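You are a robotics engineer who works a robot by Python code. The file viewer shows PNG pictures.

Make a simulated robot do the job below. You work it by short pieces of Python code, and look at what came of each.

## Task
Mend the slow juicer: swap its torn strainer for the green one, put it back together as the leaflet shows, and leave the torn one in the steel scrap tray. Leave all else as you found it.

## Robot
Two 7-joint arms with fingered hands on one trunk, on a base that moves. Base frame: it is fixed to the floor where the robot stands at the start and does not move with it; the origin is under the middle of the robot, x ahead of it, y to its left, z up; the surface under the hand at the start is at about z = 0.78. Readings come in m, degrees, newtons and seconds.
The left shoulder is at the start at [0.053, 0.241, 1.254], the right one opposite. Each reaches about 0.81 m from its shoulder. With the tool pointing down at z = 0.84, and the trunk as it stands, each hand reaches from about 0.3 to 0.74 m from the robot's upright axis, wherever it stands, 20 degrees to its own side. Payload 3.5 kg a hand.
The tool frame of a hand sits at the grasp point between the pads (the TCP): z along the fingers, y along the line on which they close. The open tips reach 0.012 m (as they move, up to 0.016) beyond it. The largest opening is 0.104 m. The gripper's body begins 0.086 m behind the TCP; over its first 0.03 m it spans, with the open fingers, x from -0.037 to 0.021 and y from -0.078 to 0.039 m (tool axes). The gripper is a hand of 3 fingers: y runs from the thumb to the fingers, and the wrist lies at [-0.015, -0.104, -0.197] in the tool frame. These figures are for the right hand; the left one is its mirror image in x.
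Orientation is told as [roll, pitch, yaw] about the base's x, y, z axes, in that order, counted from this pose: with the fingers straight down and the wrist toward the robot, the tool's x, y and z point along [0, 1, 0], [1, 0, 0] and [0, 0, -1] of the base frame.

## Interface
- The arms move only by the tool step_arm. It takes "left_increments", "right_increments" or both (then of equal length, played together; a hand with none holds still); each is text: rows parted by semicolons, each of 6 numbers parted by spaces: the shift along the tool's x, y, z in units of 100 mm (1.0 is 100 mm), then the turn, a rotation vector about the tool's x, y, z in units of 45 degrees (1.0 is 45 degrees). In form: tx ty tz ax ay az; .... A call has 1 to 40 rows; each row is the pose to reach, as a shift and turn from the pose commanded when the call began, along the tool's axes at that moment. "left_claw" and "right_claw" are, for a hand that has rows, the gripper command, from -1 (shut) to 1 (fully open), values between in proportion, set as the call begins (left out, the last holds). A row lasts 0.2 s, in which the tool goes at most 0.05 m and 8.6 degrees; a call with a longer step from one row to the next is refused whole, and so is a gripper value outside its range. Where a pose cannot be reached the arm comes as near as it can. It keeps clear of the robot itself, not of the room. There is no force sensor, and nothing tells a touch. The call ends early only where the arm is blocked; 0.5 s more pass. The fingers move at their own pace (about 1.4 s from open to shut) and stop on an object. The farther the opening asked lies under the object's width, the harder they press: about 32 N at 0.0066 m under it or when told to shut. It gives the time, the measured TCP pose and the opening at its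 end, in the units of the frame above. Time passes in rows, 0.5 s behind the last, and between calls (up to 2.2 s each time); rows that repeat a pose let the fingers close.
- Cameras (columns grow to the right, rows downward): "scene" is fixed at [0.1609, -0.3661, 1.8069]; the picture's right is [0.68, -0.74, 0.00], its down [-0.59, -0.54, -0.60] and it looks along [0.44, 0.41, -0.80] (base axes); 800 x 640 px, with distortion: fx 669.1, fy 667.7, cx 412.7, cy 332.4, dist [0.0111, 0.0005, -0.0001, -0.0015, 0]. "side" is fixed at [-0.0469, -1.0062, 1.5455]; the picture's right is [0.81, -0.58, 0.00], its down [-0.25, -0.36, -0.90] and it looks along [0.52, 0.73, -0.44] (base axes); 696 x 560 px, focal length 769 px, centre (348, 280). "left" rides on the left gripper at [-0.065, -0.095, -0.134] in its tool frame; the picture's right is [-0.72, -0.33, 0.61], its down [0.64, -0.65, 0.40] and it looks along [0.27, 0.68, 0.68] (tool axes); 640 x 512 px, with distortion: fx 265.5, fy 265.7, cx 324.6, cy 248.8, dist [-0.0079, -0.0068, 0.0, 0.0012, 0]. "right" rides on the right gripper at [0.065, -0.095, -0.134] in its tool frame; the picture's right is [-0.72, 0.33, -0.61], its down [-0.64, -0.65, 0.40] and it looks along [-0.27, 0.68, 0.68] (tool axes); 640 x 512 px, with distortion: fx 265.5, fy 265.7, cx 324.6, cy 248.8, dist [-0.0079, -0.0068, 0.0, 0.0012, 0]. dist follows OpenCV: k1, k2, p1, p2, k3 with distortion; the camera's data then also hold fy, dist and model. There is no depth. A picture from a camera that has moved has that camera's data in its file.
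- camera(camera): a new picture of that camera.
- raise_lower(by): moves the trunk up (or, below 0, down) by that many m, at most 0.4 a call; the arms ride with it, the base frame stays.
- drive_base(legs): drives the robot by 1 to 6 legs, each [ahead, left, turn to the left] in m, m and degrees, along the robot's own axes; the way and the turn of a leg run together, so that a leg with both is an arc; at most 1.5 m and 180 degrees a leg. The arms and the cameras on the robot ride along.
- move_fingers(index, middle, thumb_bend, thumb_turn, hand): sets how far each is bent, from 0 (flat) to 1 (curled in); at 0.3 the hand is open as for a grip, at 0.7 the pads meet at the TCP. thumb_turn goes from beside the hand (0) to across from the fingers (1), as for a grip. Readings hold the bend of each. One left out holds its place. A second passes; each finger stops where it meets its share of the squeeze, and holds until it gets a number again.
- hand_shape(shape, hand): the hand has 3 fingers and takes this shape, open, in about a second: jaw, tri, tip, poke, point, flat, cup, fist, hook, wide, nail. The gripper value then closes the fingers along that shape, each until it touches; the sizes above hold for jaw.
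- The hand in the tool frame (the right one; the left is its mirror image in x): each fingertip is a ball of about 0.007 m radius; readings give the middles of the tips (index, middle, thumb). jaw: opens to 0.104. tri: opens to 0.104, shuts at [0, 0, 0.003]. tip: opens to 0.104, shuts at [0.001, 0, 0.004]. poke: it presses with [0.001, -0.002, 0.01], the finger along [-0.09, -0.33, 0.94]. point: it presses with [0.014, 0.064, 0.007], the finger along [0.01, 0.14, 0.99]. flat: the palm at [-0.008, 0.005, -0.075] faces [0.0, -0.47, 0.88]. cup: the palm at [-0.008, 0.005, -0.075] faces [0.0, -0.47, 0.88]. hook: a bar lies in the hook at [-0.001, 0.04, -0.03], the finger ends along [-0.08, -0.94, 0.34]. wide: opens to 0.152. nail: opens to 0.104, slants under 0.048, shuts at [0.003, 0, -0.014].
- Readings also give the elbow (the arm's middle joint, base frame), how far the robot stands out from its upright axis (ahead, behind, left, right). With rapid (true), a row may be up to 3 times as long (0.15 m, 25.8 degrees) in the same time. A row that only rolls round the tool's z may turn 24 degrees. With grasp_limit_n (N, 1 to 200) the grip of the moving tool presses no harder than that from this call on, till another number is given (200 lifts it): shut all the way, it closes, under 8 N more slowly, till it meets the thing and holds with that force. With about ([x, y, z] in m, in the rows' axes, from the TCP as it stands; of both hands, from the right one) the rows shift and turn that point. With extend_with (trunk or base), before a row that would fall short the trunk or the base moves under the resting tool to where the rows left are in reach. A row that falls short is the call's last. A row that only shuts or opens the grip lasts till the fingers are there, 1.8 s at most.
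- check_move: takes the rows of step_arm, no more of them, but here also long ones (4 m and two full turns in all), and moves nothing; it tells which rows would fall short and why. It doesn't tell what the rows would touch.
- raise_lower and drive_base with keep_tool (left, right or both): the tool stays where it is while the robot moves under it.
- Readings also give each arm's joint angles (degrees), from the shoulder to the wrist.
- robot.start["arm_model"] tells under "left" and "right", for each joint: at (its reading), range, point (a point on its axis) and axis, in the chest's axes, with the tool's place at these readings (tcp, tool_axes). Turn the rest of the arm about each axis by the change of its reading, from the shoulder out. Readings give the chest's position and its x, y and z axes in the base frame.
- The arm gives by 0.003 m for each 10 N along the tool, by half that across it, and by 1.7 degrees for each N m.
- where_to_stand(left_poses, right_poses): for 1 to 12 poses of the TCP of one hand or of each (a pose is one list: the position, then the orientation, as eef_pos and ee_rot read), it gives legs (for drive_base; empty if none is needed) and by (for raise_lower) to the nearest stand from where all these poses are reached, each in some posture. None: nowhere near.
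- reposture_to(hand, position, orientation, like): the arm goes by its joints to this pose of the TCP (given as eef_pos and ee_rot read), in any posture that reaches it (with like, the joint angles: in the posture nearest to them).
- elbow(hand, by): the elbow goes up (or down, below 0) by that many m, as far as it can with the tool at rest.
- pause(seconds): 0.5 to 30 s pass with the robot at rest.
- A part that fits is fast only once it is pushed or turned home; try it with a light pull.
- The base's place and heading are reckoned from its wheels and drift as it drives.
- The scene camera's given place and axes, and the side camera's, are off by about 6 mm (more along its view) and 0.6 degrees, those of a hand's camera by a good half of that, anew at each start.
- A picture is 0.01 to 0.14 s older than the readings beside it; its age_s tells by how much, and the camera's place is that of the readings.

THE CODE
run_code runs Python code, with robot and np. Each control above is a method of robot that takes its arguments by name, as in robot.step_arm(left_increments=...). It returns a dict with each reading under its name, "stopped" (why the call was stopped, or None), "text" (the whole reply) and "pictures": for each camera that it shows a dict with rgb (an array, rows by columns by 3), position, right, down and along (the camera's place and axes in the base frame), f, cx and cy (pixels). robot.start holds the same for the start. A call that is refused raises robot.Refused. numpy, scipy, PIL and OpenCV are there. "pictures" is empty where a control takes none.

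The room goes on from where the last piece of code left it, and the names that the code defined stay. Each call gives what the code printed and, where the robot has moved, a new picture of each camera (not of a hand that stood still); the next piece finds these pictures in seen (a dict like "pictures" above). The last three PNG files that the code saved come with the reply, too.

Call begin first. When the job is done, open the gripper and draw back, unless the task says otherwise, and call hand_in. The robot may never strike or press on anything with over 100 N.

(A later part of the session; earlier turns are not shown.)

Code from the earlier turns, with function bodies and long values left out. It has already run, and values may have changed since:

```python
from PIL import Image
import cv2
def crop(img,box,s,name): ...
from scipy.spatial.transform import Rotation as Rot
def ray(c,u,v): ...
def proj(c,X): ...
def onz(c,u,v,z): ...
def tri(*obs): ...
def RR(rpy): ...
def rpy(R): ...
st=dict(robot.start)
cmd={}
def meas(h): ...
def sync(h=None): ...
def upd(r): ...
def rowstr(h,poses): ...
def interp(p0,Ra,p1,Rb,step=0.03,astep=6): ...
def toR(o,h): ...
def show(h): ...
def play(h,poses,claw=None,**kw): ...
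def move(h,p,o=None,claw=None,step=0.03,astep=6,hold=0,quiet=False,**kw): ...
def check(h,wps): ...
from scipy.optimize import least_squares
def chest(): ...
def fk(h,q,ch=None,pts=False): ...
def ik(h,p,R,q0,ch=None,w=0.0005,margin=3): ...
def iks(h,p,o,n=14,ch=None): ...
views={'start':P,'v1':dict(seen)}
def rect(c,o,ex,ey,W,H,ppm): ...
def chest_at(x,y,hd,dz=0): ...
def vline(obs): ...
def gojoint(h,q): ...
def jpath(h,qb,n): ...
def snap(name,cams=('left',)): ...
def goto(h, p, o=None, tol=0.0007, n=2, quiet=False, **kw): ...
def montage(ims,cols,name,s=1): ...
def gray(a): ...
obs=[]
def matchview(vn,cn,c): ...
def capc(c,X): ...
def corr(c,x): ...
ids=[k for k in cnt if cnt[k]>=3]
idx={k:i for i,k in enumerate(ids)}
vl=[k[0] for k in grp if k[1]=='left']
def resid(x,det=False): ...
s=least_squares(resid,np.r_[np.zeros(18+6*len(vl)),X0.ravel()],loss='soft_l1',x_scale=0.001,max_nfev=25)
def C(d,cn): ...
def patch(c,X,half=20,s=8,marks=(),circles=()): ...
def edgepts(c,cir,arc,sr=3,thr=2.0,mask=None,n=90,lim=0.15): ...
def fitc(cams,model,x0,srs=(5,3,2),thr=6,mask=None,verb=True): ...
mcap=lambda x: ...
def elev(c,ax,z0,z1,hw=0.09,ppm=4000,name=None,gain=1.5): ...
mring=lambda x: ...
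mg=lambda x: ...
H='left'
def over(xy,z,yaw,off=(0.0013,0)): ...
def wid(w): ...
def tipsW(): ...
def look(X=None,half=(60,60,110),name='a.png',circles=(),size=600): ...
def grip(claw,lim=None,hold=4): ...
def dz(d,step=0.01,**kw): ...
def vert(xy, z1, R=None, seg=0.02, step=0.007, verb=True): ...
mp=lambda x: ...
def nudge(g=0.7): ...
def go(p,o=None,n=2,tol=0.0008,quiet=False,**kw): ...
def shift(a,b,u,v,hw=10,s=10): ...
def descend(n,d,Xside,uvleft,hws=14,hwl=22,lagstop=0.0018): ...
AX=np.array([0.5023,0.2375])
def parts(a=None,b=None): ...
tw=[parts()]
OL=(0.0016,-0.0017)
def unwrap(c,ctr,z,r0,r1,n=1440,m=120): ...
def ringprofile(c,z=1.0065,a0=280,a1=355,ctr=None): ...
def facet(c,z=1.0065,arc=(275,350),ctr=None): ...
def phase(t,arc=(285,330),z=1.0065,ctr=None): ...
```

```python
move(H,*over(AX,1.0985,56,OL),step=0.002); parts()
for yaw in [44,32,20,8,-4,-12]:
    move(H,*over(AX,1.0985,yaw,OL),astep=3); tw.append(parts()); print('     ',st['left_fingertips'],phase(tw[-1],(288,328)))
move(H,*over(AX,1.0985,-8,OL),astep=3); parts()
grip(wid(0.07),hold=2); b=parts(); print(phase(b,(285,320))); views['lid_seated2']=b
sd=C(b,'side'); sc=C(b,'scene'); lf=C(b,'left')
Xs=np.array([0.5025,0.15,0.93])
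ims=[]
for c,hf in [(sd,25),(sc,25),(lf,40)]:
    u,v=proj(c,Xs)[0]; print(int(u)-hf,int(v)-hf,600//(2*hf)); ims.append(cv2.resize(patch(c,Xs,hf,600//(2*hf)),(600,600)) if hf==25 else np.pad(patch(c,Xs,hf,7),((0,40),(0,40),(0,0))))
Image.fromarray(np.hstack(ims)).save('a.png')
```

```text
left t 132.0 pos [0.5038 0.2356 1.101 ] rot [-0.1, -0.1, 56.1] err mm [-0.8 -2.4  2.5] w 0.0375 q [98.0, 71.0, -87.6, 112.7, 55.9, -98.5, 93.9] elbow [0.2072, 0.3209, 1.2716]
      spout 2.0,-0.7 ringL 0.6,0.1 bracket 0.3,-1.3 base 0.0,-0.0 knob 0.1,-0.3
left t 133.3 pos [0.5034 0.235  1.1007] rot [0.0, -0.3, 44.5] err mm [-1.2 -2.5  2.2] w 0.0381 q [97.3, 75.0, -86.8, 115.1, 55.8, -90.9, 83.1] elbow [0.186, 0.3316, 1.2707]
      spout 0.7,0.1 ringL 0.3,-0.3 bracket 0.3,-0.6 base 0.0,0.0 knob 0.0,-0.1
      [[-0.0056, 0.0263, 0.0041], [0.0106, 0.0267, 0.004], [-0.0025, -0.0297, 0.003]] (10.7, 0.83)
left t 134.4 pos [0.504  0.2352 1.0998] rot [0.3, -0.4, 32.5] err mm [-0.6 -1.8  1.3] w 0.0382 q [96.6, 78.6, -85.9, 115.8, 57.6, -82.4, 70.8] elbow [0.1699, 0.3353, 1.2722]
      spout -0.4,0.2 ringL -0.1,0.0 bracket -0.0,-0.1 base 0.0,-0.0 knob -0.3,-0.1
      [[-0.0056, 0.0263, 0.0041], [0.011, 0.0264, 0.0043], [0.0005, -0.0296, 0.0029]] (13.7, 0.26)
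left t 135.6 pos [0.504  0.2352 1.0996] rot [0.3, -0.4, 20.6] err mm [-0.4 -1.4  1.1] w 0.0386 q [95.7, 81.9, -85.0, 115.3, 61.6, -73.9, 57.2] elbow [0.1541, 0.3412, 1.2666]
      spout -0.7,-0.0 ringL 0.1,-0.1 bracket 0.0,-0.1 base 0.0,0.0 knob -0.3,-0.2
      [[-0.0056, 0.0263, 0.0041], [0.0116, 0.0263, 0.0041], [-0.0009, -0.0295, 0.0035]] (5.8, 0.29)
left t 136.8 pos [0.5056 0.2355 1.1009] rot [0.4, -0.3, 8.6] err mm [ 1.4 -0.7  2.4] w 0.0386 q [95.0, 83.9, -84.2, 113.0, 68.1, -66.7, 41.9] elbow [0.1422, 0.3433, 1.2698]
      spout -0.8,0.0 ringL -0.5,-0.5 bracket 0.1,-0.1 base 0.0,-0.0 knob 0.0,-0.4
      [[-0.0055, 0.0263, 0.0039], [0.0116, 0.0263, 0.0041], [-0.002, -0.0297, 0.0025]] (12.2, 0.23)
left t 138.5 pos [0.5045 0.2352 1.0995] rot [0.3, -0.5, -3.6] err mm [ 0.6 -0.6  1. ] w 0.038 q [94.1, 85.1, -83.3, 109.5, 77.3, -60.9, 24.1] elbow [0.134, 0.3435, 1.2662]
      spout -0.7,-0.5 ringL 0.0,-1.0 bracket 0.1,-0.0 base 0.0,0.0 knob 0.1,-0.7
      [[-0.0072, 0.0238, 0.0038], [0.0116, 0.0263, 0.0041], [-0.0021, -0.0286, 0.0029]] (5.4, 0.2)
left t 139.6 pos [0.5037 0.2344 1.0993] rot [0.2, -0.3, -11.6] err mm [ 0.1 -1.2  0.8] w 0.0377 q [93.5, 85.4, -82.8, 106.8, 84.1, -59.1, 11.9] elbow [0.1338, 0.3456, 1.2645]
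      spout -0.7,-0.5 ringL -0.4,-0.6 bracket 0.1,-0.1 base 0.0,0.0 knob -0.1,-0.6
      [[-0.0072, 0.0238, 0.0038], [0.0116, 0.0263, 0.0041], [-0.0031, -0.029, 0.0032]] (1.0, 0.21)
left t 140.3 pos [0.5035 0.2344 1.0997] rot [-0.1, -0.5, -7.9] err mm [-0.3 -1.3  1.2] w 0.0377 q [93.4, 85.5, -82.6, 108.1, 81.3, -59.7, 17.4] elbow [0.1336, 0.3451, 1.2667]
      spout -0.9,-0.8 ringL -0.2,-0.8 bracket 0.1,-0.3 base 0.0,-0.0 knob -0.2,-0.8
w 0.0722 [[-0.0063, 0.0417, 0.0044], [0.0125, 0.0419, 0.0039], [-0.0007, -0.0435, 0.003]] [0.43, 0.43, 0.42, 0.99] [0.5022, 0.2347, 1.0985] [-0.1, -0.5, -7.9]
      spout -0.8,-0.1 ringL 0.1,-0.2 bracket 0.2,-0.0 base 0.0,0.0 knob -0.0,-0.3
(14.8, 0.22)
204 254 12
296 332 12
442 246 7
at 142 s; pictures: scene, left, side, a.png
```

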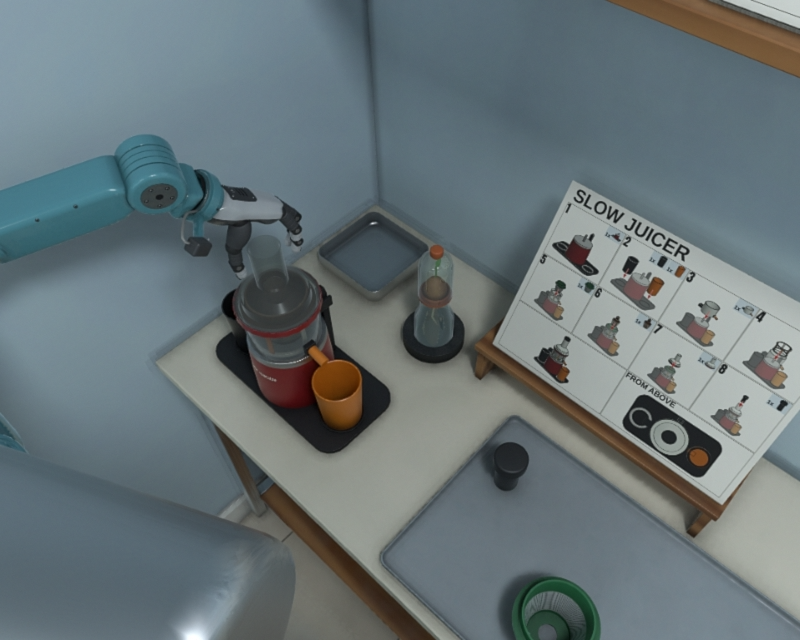

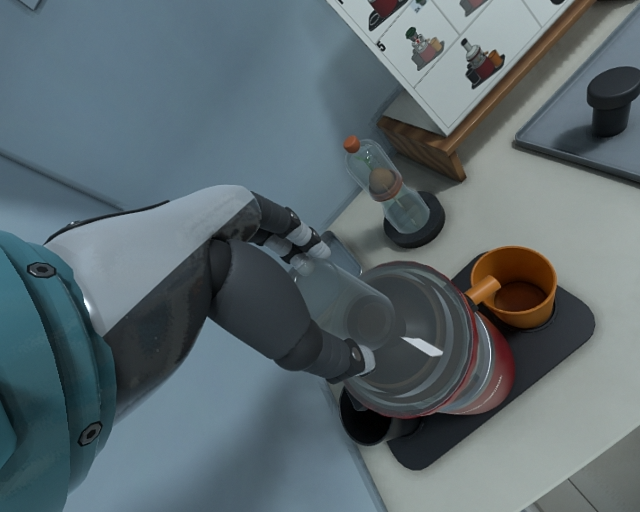

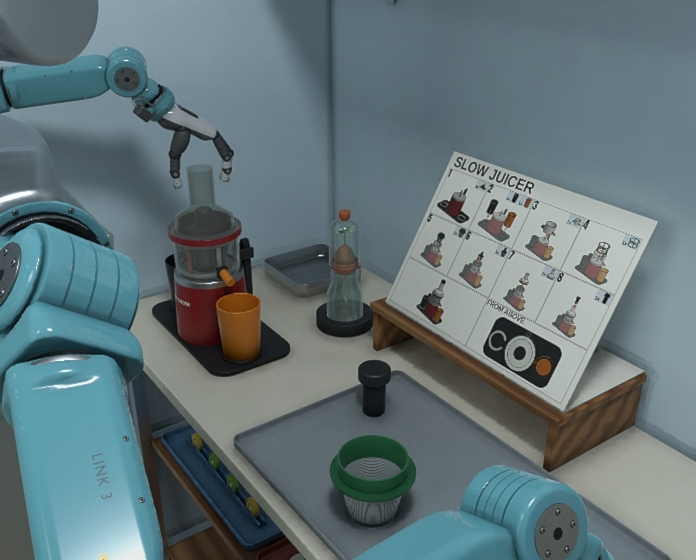

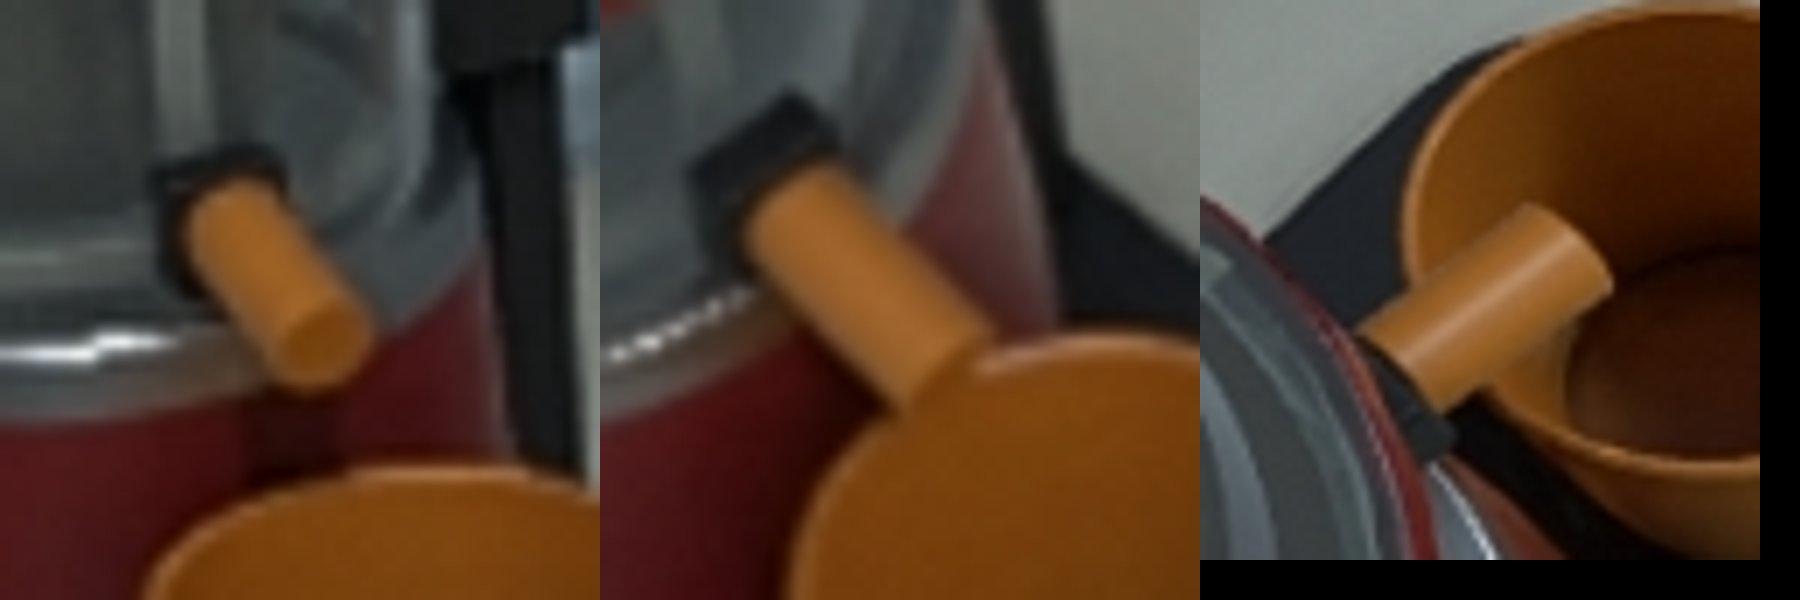

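```python
pe=tri((sd,204+322/12-.5,254+345/12-.5),(sc,296+345/12-.5,332+372/12-.5),(lf,442+370/7-.5,246+252/7-.5))
pb=tri((sd,204+232/12-.5,254+222/12-.5),(sc,296+190/12-.5,332+205/12-.5),(lf,442+205/7-.5,246+375/7-.5))
print(pe,pb)
cup=fitc([sd,sc,lf],lambda x:[((x[0],x[1],x[2],x[3]),'all')],[0.503,0.12,0.897,0.04],srs=(4,2,2))
cp,cR=chest(); print(cp,st['right_eef_pos'],st['right_joint angles'])
for dzt,dxt in [(0,0),(-0.1,0.03),(-0.15,0.05)]:
    ch=(cp+[dxt,0,dzt],cR); print(dzt)
    for o in [[35,0,0],[45,0,0],[40,0,10]]:
        q,e,a=ik('right',np.array([0.502,0.15,0.935]),RR(o),[70,0,-70,50,-90,30,-100],ch); J=fk('right',q,ch,True)[2]; print('  ',o,np.round(q),round(e,4),round(a,1),np.round(J[3],2),np.round(J[5],2))
print(robot.where_to_stand(right_poses=[[0.502,0.15,0.935,40,0,0]],left_poses=[[0.5035,0.236,1.097,0,0,0],[0.5035,0.236,1.18,0,0,0]])['text'])
```

```text
(array([0.4987, 0.139 , 0.9299]), [0.0005, 0.0005, 0.0008]) (array([0.4991, 0.1683, 0.9388]), [0.0007, 0.0009, 0.0014])
[0.5024 0.1208 0.8969 0.0387] n 256 med 0.27
[ 0.0604 -0.193   1.2677] [0.3895, -0.782, 0.9511] [149.6, 120.5, -144.2, 108.2, -136.6, 64.0, -141.7]
0
   [35, 0, 0] [  65.  -20.  -91.   57. -161.   43.  -69.] 0.0443 7.3 [ 0.32 -0.3   1.13] [ 0.39 -0.04  1.08]
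   [45, 0, 0] [  65.  -20.  -94.   54. -161.   35.  -62.] 0.0352 4.7 [ 0.32 -0.3   1.13] [ 0.4  -0.05  1.07]
   [40, 0, 10] [  64.  -20.  -90.   53. -156.   32.  -79.] 0.035 4.5 [ 0.31 -0.3   1.13] [ 0.41 -0.05  1.07]
-0.1
   [35, 0, 0] [  77.  -20.  -90.   70. -151.   56.  -66.] 0.0304 6.8 [ 0.37 -0.3   1.08] [ 0.4  -0.03  1.07]
   [45, 0, 0] [  74.  -20.  -90.   69. -158.   51.  -59.] 0.0175 3.5 [ 0.37 -0.3   1.07] [ 0.4  -0.03  1.06]
   [40, 0, 10] [  77.  -20.  -90.   65. -146.   45.  -75.] 0.0172 3.2 [ 0.37 -0.3   1.08] [ 0.42 -0.03  1.07]
-0.15
   [35, 0, 0] [  86.  -20.  -90.   75. -144.   60.  -63.] 0.0284 6.8 [ 0.4  -0.3   1.08] [ 0.41 -0.02  1.07]
   [45, 0, 0] [  82.  -20.  -90.   75. -151.   56.  -56.] 0.0153 3.4 [ 0.4  -0.3   1.06] [ 0.4  -0.02  1.06]
   [40, 0, 10] [  86.  -20.  -90.   71. -140.   50.  -71.] 0.0138 2.9 [ 0.4  -0.3   1.07] [ 0.42 -0.03  1.07]
legs: [[0.075, 0.075, 0.0]]
by: -0.1
at 142 s; pictures: scene, side
```

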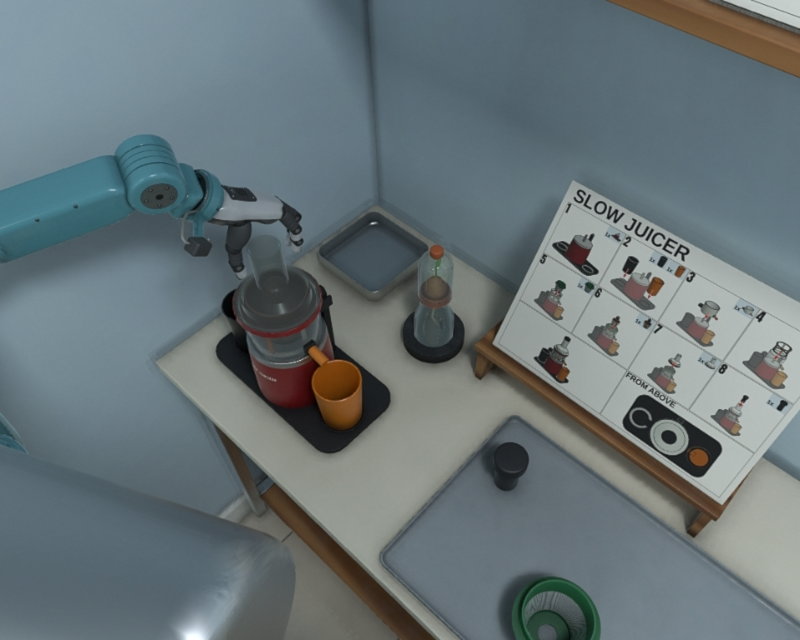

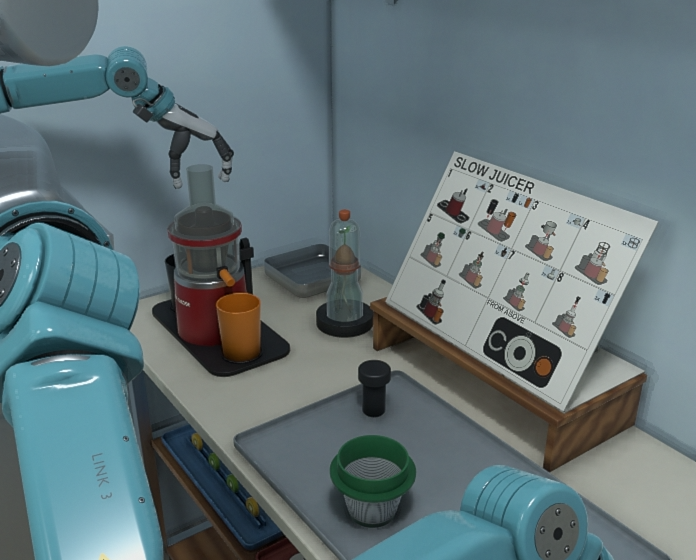

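```python
cp0=np.array([0.032,0,1.26]); cR0=Rot.from_euler('y',5.1,degrees=True).as_matrix()
def chest_at(x,y,hd,dz=0,dx=0):
    Rz=Rot.from_euler('z',hd,degrees=True).as_matrix(); return np.array([x,y,0])+Rz@(cp0+[dx,0,dz]),Rz@cR0
for base in [(0.06,-0.17,15),(0.06,-0.17,22),(0.06,-0.17,30)]:
    ch=chest_at(*base); print(base)
    for o in [[35,0,0],[45,0,0]]:
        q,e,a=ik('right',np.array([0.499,0.152,0.934]),RR(o),[70,0,-80,60,-120,30,-80],ch,margin=6); J=fk('right',q,ch,True)[2]; print('  R',o,np.round(q),round(e,4),round(a,1),np.round(J[3],2),np.round(J[5],2))
    q=[110,70,-90,100,80,-70,30]
    for p,y in [([0.505,0.24,1.2],0),([0.505,0.24,1.0],0),([0.46,-0.19,0.89],-20),([0.57,-0.27,0.89],-30),([0.453,-0.35,0.87],-40)]:
        q,e,a=ik('left',np.array(p),RR([0,0,y]),q,ch,margin=6)
        print('  L',p,y,np.round(q),round(e,3),round(a,1),np.round(fk('left',q,ch,True)[2][3],2))
```

```text
(0.06, -0.17, 15)
  R [35, 0, 0] [  74.   -9.  -99.   73. -158.   62.  -50.] 0.0 0.0 [ 0.42 -0.25  1.15] [0.39 0.03 1.09]
  R [45, 0, 0] [  90.  -12. -125.   77. -158.   50.  -13.] 0.0 0.0 [ 0.43 -0.23  1.22] [0.39 0.   1.06]
  L [0.505, 0.24, 1.2] 0 [113.  59. -88.  99.  85. -73.  28.] 0.0 0.0 [0.15 0.35 1.32]
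  L [0.505, 0.24, 1.0] 0 [ 91.  61. -97. 105.  63. -50.  39.] 0.0 0.0 [0.15 0.36 1.24]
  L [0.46, -0.19, 0.89] -20 [  71.    2. -100.   99.   29.  -70.   73.] 0.0 0.0 [0.32 0.13 1.13]
  L [0.57, -0.27, 0.89] -30 [ 69. -17. -90.  56.  42. -50.  39.] 0.006 1.6 [0.32 0.03 1.13]
  L [0.453, -0.35, 0.87] -40 [ 55. -17. -90.  74.  26. -57.  43.] 0.014 3.8 [0.28 0.02 1.08]
(0.06, -0.17, 22)
  R [35, 0, 0] [  77.   -0. -101.   81. -158.   67.  -44.] 0.0 0.0 [ 0.45 -0.24  1.16] [0.39 0.03 1.09]
  R [45, 0, 0] [  95.   -7. -130.   85. -158.   54.   -3.] 0.0 0.0 [ 0.45 -0.21  1.24] [0.39 0.   1.06]
  L [0.505, 0.24, 1.2] 0 [111.  47. -87.  92.  86. -70.  25.] 0.0 0.0 [0.14 0.34 1.32]
  L [0.505, 0.24, 1.0] 0 [ 90.  49. -95.  97.  66. -50.  34.] 0.0 0.0 [0.14 0.35 1.24]
  L [0.46, -0.19, 0.89] -20 [  71.   -5. -100.   92.   31.  -66.   68.] 0.0 0.0 [0.29 0.12 1.13]
  L [0.57, -0.27, 0.89] -30 [ 66. -17. -90.  61.  39. -45.  38.] 0.029 6.9 [0.29 0.06 1.12]
  L [0.453, -0.35, 0.87] -40 [ 51. -17. -90.  76.  24. -52.  37.] 0.032 8.3 [0.25 0.04 1.06]
(0.06, -0.17, 30)
  R [35, 0, 0] [  79.    9. -104.   91. -158.   71.  -36.] 0.0 0.0 [ 0.49 -0.23  1.17] [0.39 0.03 1.09]
  R [45, 0, 0] [ 101.   -2. -137.   94. -158.   58.    8.] 0.0 0.0 [ 0.47 -0.17  1.27] [0.39 0.   1.06]
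  L [0.505, 0.24, 1.2] 0 [110.  34. -86.  81.  88. -69.  20.] 0.0 0.0 [0.14 0.32 1.33]
  L [0.505, 0.24, 1.0] 0 [ 90.  36. -94.  87.  70. -49.  28.] 0.0 0.0 [0.13 0.33 1.23]
  L [0.46, -0.19, 0.89] -20 [  70.  -13. -101.   85.   34.  -62.   62.] 0.0 0.0 [0.26 0.11 1.13]
  L [0.57, -0.27, 0.89] -30 [ 61. -17. -90.  66.  35. -41.  35.] 0.057 12.4 [0.24 0.08 1.1 ]
  L [0.453, -0.35, 0.87] -40 [ 45. -17. -90.  78.  21. -48.  30.] 0.053 12.8 [0.2  0.05 1.04]
at 142 s; pictures: none, as the robot has not moved
```

```python
go(*over(AX,1.21,-8,OL),n=0,step=0.02)
go([0.52,0.04,1.23],[0,0,-15],n=0,step=0.04)
sync('right')
r=upd(robot.elbow(hand='right',by=0.12)); sync('right'); show('right')
check('right',[([0.42,-0.62,1.1],[0,0,-15]),([0.47,-0.45,1.12],[0,0,0])])
move('right',[0.42,-0.62,1.1],[0,0,-15],step=0.04)
move('right',[0.47,-0.45,1.12],[0,0,0],step=0.04);
```

```text
left t 143.9 pos [0.5005 0.234  1.2095] rot [-0.2, -0.5, -7.9] err mm [-3.3 -1.7 -0.5] w 0.0722 q [102.6, 80.5, -71.7, 102.4, 87.5, -78.9, 14.8] elbow [0.1589, 0.3398, 1.284]
left t 145.3 pos [0.5175 0.0368 1.2301] rot [0.2, 0.0, -14.8] err mm [-2.5 -3.2  0.1] w 0.0722 q [110.3, 56.6, -76.4, 110.8, 83.2, -83.5, 40.7] elbow [0.2604, 0.2826, 1.3164]
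right t 147.2 pos [ 0.3895 -0.7822  0.951 ] rot [-0.1, -0.1, -35.0] err mm [0. 0. 0.] w 0.1038 q [97.9, 102.6, -116.5, 107.5, -133.2, 44.2, -118.2] elbow [0.0333, -0.7318, 1.2561]
right every row is in reach
right fingertips at the last pose, as now bent (base frame): [[0.527, -0.443, 1.117], [0.528, -0.46, 1.116], [0.41, -0.449, 1.118]]
right t 149.0 pos [ 0.4164 -0.6182  1.0999] rot [-0.3, -0.3, -14.9] err mm [-3.6  1.8 -0.1] w 0.1038 q [102.7, 97.4, -91.7, 131.7, -115.5, 71.6, -127.6] elbow [0.0642, -0.7399, 1.2679]
right t 150.5 pos [ 0.4652 -0.4479  1.1226] rot [-0.1, 0.1, -0.2] err mm [-4.8  2.1  2.6] w 0.1038 q [104.5, 67.1, -91.9, 132.1, -115.9, 77.7, -112.2] elbow [0.2165, -0.7004, 1.3013]
at 151 s; pictures: scene, right, left, side
```

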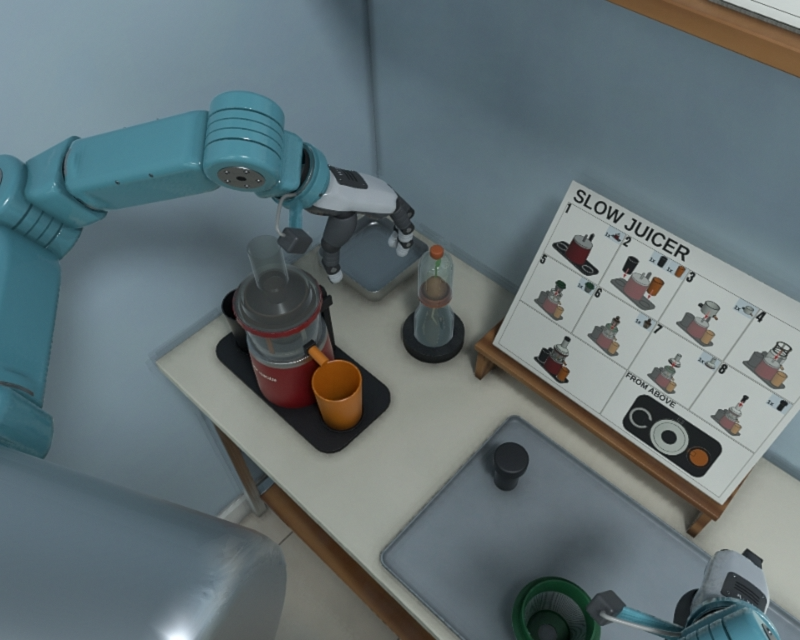

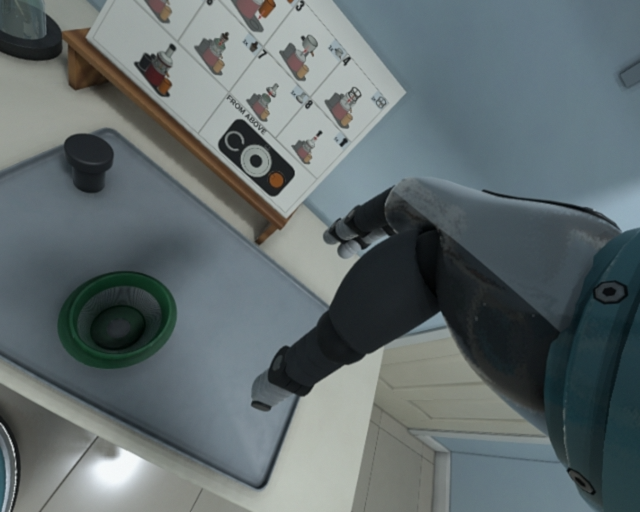

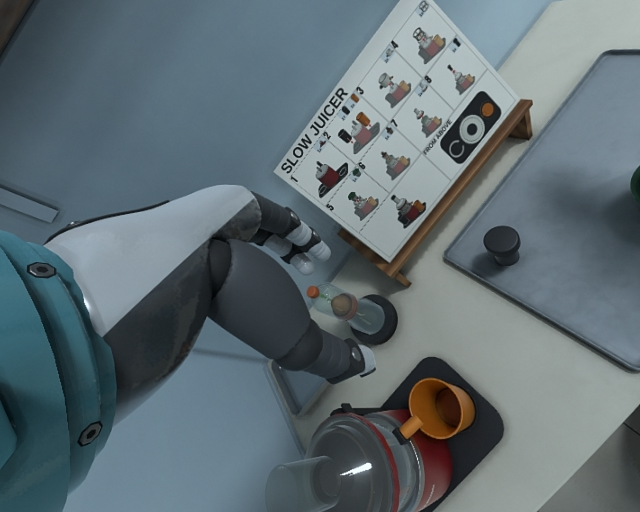

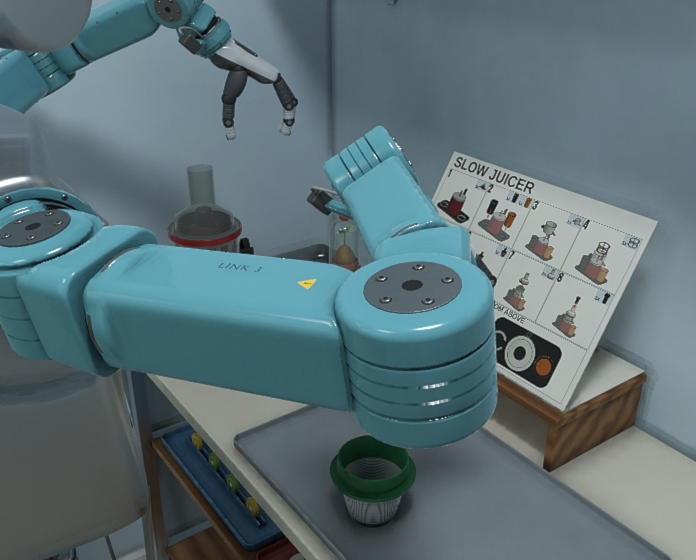

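```python
XL={k:s.x[18+6*len(vl):].reshape(-1,3)[idx[k]] for k in ids}
TW=[np.eye(3),np.zeros(3)]
def meas(h): return TW[0]@np.array(st[h+'_eef_pos'],float)+TW[1],TW[0]@RR(st[h+'_ee_rot'])
def chest(): return TW[0]@np.array(st['chest position'],float)+TW[1],TW[0]@np.array(st['chest axes'],float).T
def xf(c,T):
    d=dict(c); d['position']=T[0]@np.array(c['position'])+T[1]
    for k in ['right','down','along']: d[k]=T[0]@np.array(c[k])
    return d
def snap(name,cams=('left',)):
    d={}
    for c in cams:
        r=robot.camera(camera=c); d[c]=r['pictures'][c]
        if c in('left','right'): d[c]=xf(d[c],TW)
    d['pose']=meas('left'); d['tips']=np.array(st['left_fingertips']); views[name]=d; return d
def show(h):
    p,R=meas(h); print(h,'t',st['t'],'pos',p,'rot',np.round(rpy(R),1),'err mm',np.round((p-cmd[h][0])*1000,1),'w',st[h+'_width'],'q',np.round(st[h+'_joint angles']).astype(int),'elbow',np.round(st[h+'_elbow'],2))
def leafobs(c,cn='left'):
    global obs
    keep=obs; obs=[]; matchview('x',cn,c); o=[x for x in obs if x[2] in XL]; obs=keep
    return np.array([XL[x[2]] for x in o]),np.array([x[3:5] for x in o])
def reloc(ds):
    O=[(C(d,'left'),)+leafobs(C(d,'left')) for d in ds]; O=[o for o in O if len(o[1])>3]
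    ctr=np.array([0.5,0.1,0])
    def T(x): Rz=Rot.from_euler('z',x[2]).as_matrix(); return Rz,ctr-Rz@ctr+[x[0],x[1],0]
    def f(x): return np.concatenate([(proj(xf(c,T(x)),X)-uv).ravel() for c,X,uv in O])
    r=least_squares(f,np.zeros(3),loss='soft_l1',f_scale=0.3,x_scale=0.001)
    print('reloc mm,mm,deg',r.x[:2]*1000,np.degrees(r.x[2]),'n',[len(o[1]) for o in O],'rms',np.sqrt((r.fun**2).mean()))
    Rz,t=T(r.x); TW[1]=Rz@TW[1]+t; TW[0]=Rz@TW[0]
    for h in cmd: cmd[h]=(Rz@cmd[h][0]+t,Rz@cmd[h][1])
r=upd(robot.drive_base(legs=[[0.033,0.02,16]])); sync(); print(st['robot x, y, heading']); show('left'); show('right')
ds=[]
for p,o in [([0.5,0.15,1.24],[0,0,-35]),([0.5,0.03,1.2],[0,0,-10]),([0.47,0.1,1.22],[0,0,-5])]:
    go(p,o,n=0,step=0.04,hold=2); ds.append(snap('tmp'))
reloc(ds)
```

```text
[0.0588, -0.1714, 15.7]
left t 152.2 pos [0.4622 0.1864 1.2297] rot [ 0.  -0.1  1.2] err mm [0. 0. 0.] w 0.0722 q [104  57 -73 112  80 -84  41] elbow [0.15 0.35 1.32]
right t 152.2 pos [ 0.5457 -0.2924  1.1226] rot [-0.1  0.1 15.9] err mm [0. 0. 0.] w 0.1038 q [ 104   67  -92  132 -116   78 -112] elbow [ 0.38 -0.6   1.3 ]
left t 154.1 pos [0.5    0.1489 1.24  ] rot [  0.2   0.3 -35. ] err mm [ 0.  -1.1  0. ] w 0.0722 q [100  47 -67  93  97 -80  -2] elbow [0.2  0.33 1.31]
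left t 155.6 pos [0.4995 0.0287 1.2007] rot [ 0.1  0.  -9.9] err mm [-0.5 -1.3  0.7] w 0.0722 q [102  34 -75 110  73 -82  51] elbow [0.25 0.29 1.32]
left t 156.6 pos [0.4699 0.0997 1.2192] rot [ 0.1 -0.2 -5.3] err mm [-0.1 -0.3 -0.8] w 0.0722 q [102  46 -72 116  77 -85  48] elbow [0.2  0.33 1.32]
reloc mm,mm,deg [-0.4435  0.8621] 0.1777813299200755 n [53, 51, 46] rms 0.2585986152500532
at 157 s; pictures: scene, right, left, side
```

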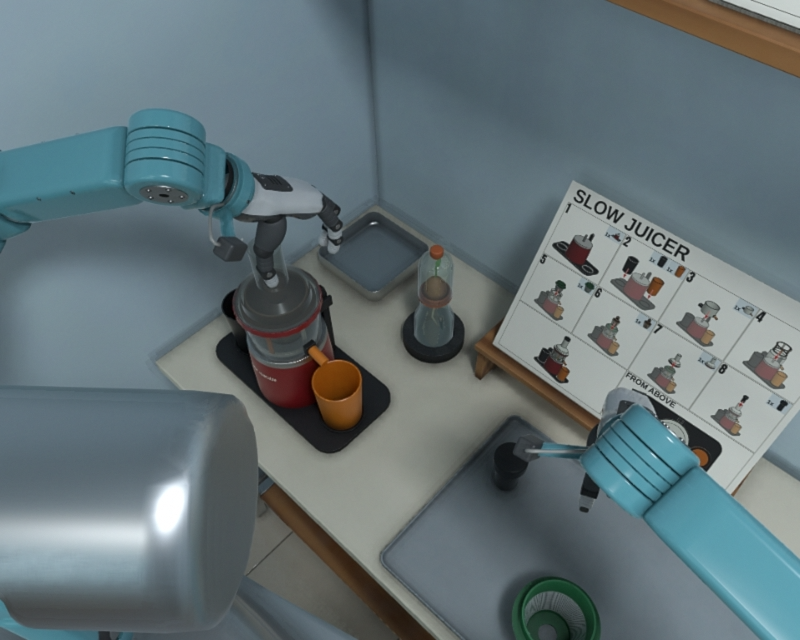

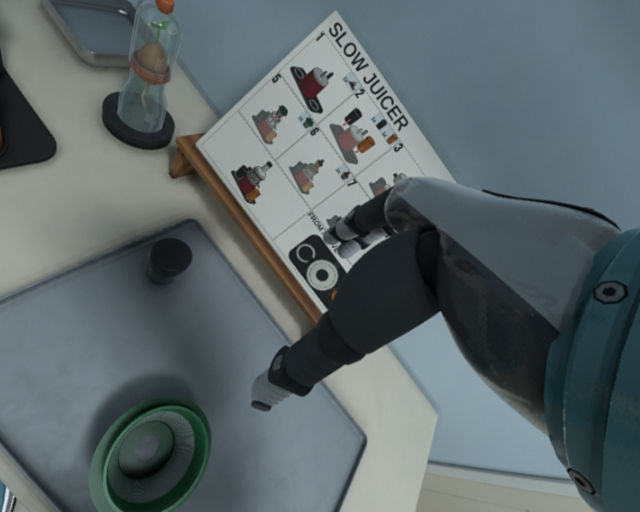

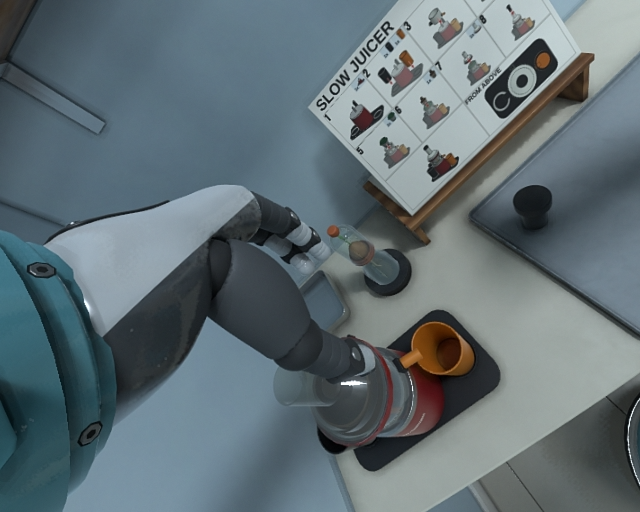

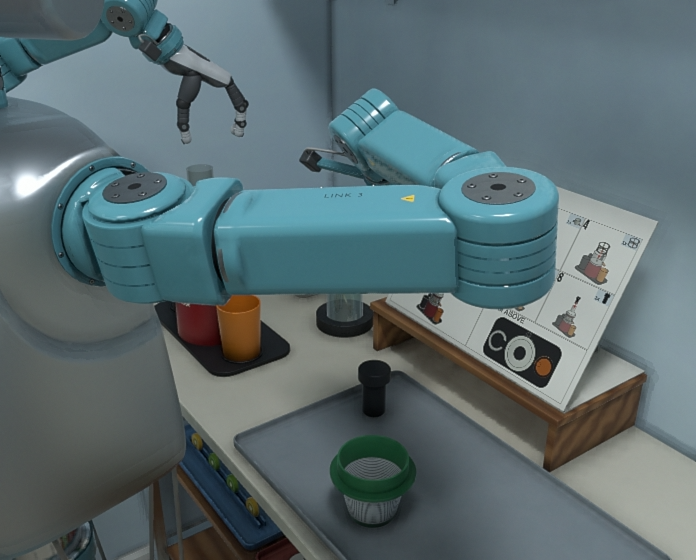

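```python
go(*over(AX,1.2,0,OL),n=0,step=0.04)
Rs=RR([30,0,0]); Ps=np.array([0.499,0.151,0.938])
sync('right')
wps=[([0.52,-0.12,1.08],[10,0,10]),(Ps-Rs[:,2]*0.12,Rs),(Ps-Rs[:,2]*0.07,Rs),(Ps,Rs)]
check('right',wps)
q=st['right_joint angles']
for p,o in wps:
    q,e,a=ik('right',np.array(p),toR(o,'right'),q); J=fk('right',q,None,True)[2]; print(np.round(q),round(e,4),np.round(J[3],2),np.round(J[5],2))
move('right',*wps[0],claw=wid(0.04),step=0.04)
move('right',*wps[1],step=0.03)
move('right',*wps[2],step=0.02);
```

```text
left t 157.9 pos [0.5044 0.2369 1.2021] rot [-0.3 -0.  -0.2] err mm [0.4 1.  2.1] w 0.0722 q [ 96  55 -70  99  78 -78  27] elbow [0.16 0.35 1.29]
right every row is in reach
right fingertips at the last pose, as now bent (base frame): [[0.556, 0.157, 0.938], [0.557, 0.143, 0.929], [0.439, 0.152, 0.936]]
[  95.   36.  -92.  123. -128.   83.  -80.] 0.0 [ 0.46 -0.46  1.28] [ 0.43 -0.19  1.27]
[  83.    3.  -91.   94. -147.   78.  -57.] 0.0 [ 0.45 -0.29  1.22] [ 0.39 -0.02  1.21]
[  79.   -2.  -95.   85. -151.   73.  -56.] 0.0 [ 0.44 -0.27  1.19] [0.39 0.   1.16]
[  72.  -11.  -98.   67. -155.   64.  -56.] 0.0 [ 0.4  -0.23  1.17] [0.39 0.04 1.1 ]
right t 159.5 pos [ 0.5181 -0.1173  1.0796] rot [10.   0.  10.2] err mm [-1.9  2.7 -0.4] w 0.0385 q [  96   35  -93  123 -128   82  -79] elbow [ 0.46 -0.46  1.29]
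right t 161.6 pos [0.4966 0.0938 1.0404] rot [29.7 -0.2  0.3] err mm [-2.4  2.8 -1.5] w 0.0388 q [  84    2  -93   94 -146   77  -56] elbow [ 0.45 -0.29  1.22]
right t 162.6 pos [0.498  0.1172 0.9977] rot [29.7 -0.2  0.4] err mm [-1.   1.2 -0.9] w 0.0388 q [  80   -2  -96   85 -150   72  -55] elbow [ 0.44 -0.27  1.2 ]
at 163 s; pictures: scene, right, left, side
```

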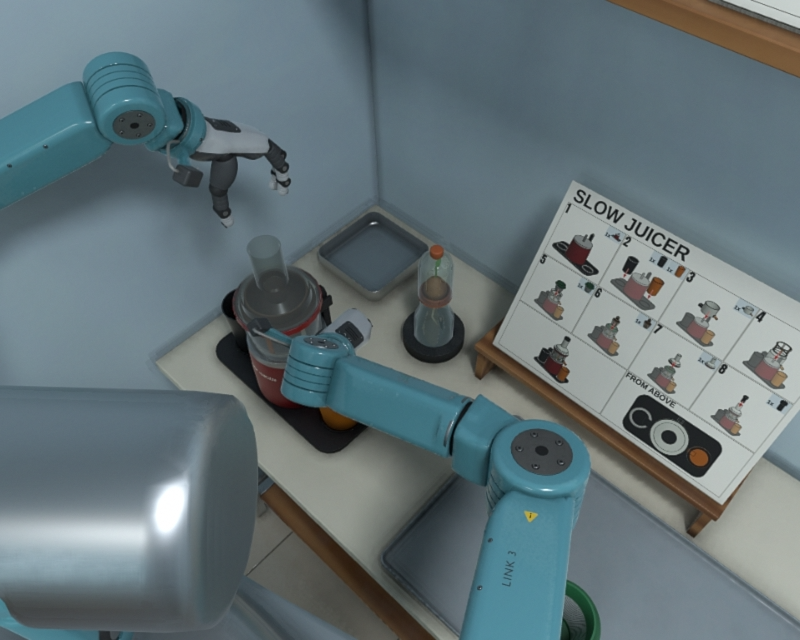

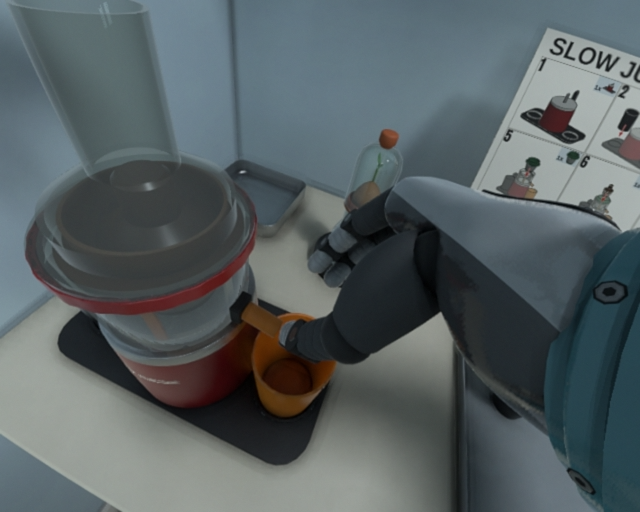

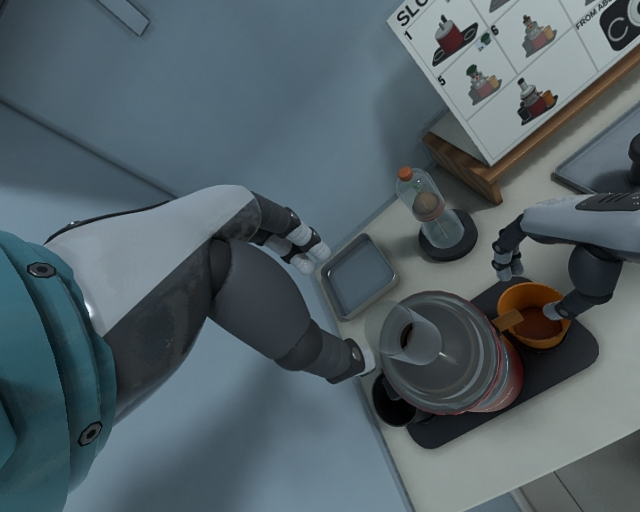

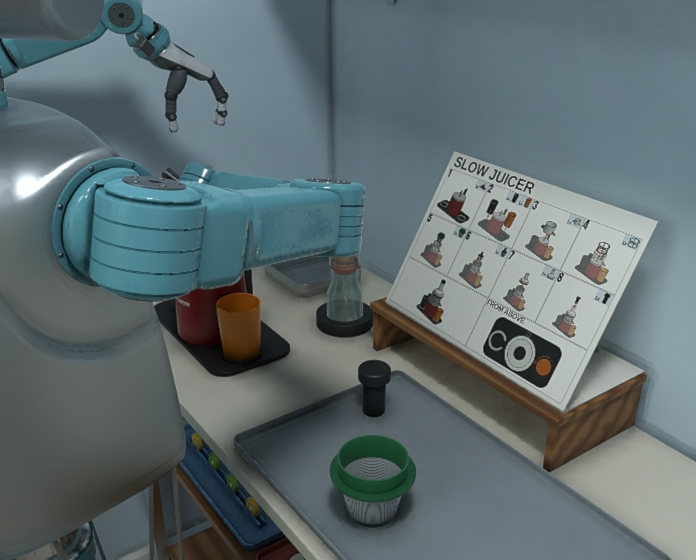

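```python
crop(seen['right']['rgb'],(10,130,300,380),6,'b.png')
go(*over(AX,1.097,0,OL),n=1,step=0.02)
H='right'; go(Ps-Rs[:,2]*0.025,Rs,n=1,step=0.015); go(Ps,Rs,step=0.008)
H='left'; go(*over(AX,1.097,0,OL),n=2)
show('right')
def look2(name='a.png'):
    d=snap('tmp',('left','right'))
    a=patch(C(d,'left'),np.array([0.5,0.2,0.98]),130,3); b=patch(d['right'],np.array([0.5,0.205,0.985]),190,2)
    M=np.hstack([cv2.resize(a,(900,900),interpolation=cv2.INTER_CUBIC),cv2.resize(b,(900,900),interpolation=cv2.INTER_CUBIC)]); Image.fromarray((255*(M/255.)**0.8).astype(np.uint8)).save(name); return d
look2();
```

```text
left t 165.6 pos [0.5038 0.236  1.097 ] rot [0.3 0.1 0.1] err mm [-0.2  0.1  0. ] w 0.0722 q [ 88  59 -79 104  69 -64  32] elbow [0.14 0.36 1.26]
right t 167.1 pos [0.4986 0.1391 0.9595] rot [30.1  0.3 -0.1] err mm [-0.4  0.6 -0.2] w 0.0388 q [  76   -8  -98   74 -153   67  -54] elbow [ 0.42 -0.25  1.18]
right t 169.5 pos [0.4994 0.1511 0.9384] rot [30.1 -0.3 -0. ] err mm [0.4 0.1 0.4] w 0.0388 q [  72  -11  -98   67 -156   64  -56] elbow [ 0.41 -0.23  1.16]
left t 170.4 pos [0.5038 0.2363 1.097 ] rot [0.3 0.1 0.1] err mm [-0.2  0.4  0. ] w 0.0722 q [ 88  59 -79 104  69 -64  32] elbow [0.14 0.36 1.27]
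right t 170.4 pos [0.4987 0.1519 0.9373] rot [30.1 -0.2 -0. ] err mm [-0.3  0.9 -0.7] w 0.0388 q [  72  -11  -98   67 -156   64  -56] elbow [ 0.4  -0.23  1.16]
at 170 s; pictures: scene, right, left, side, b.png, a.png
```

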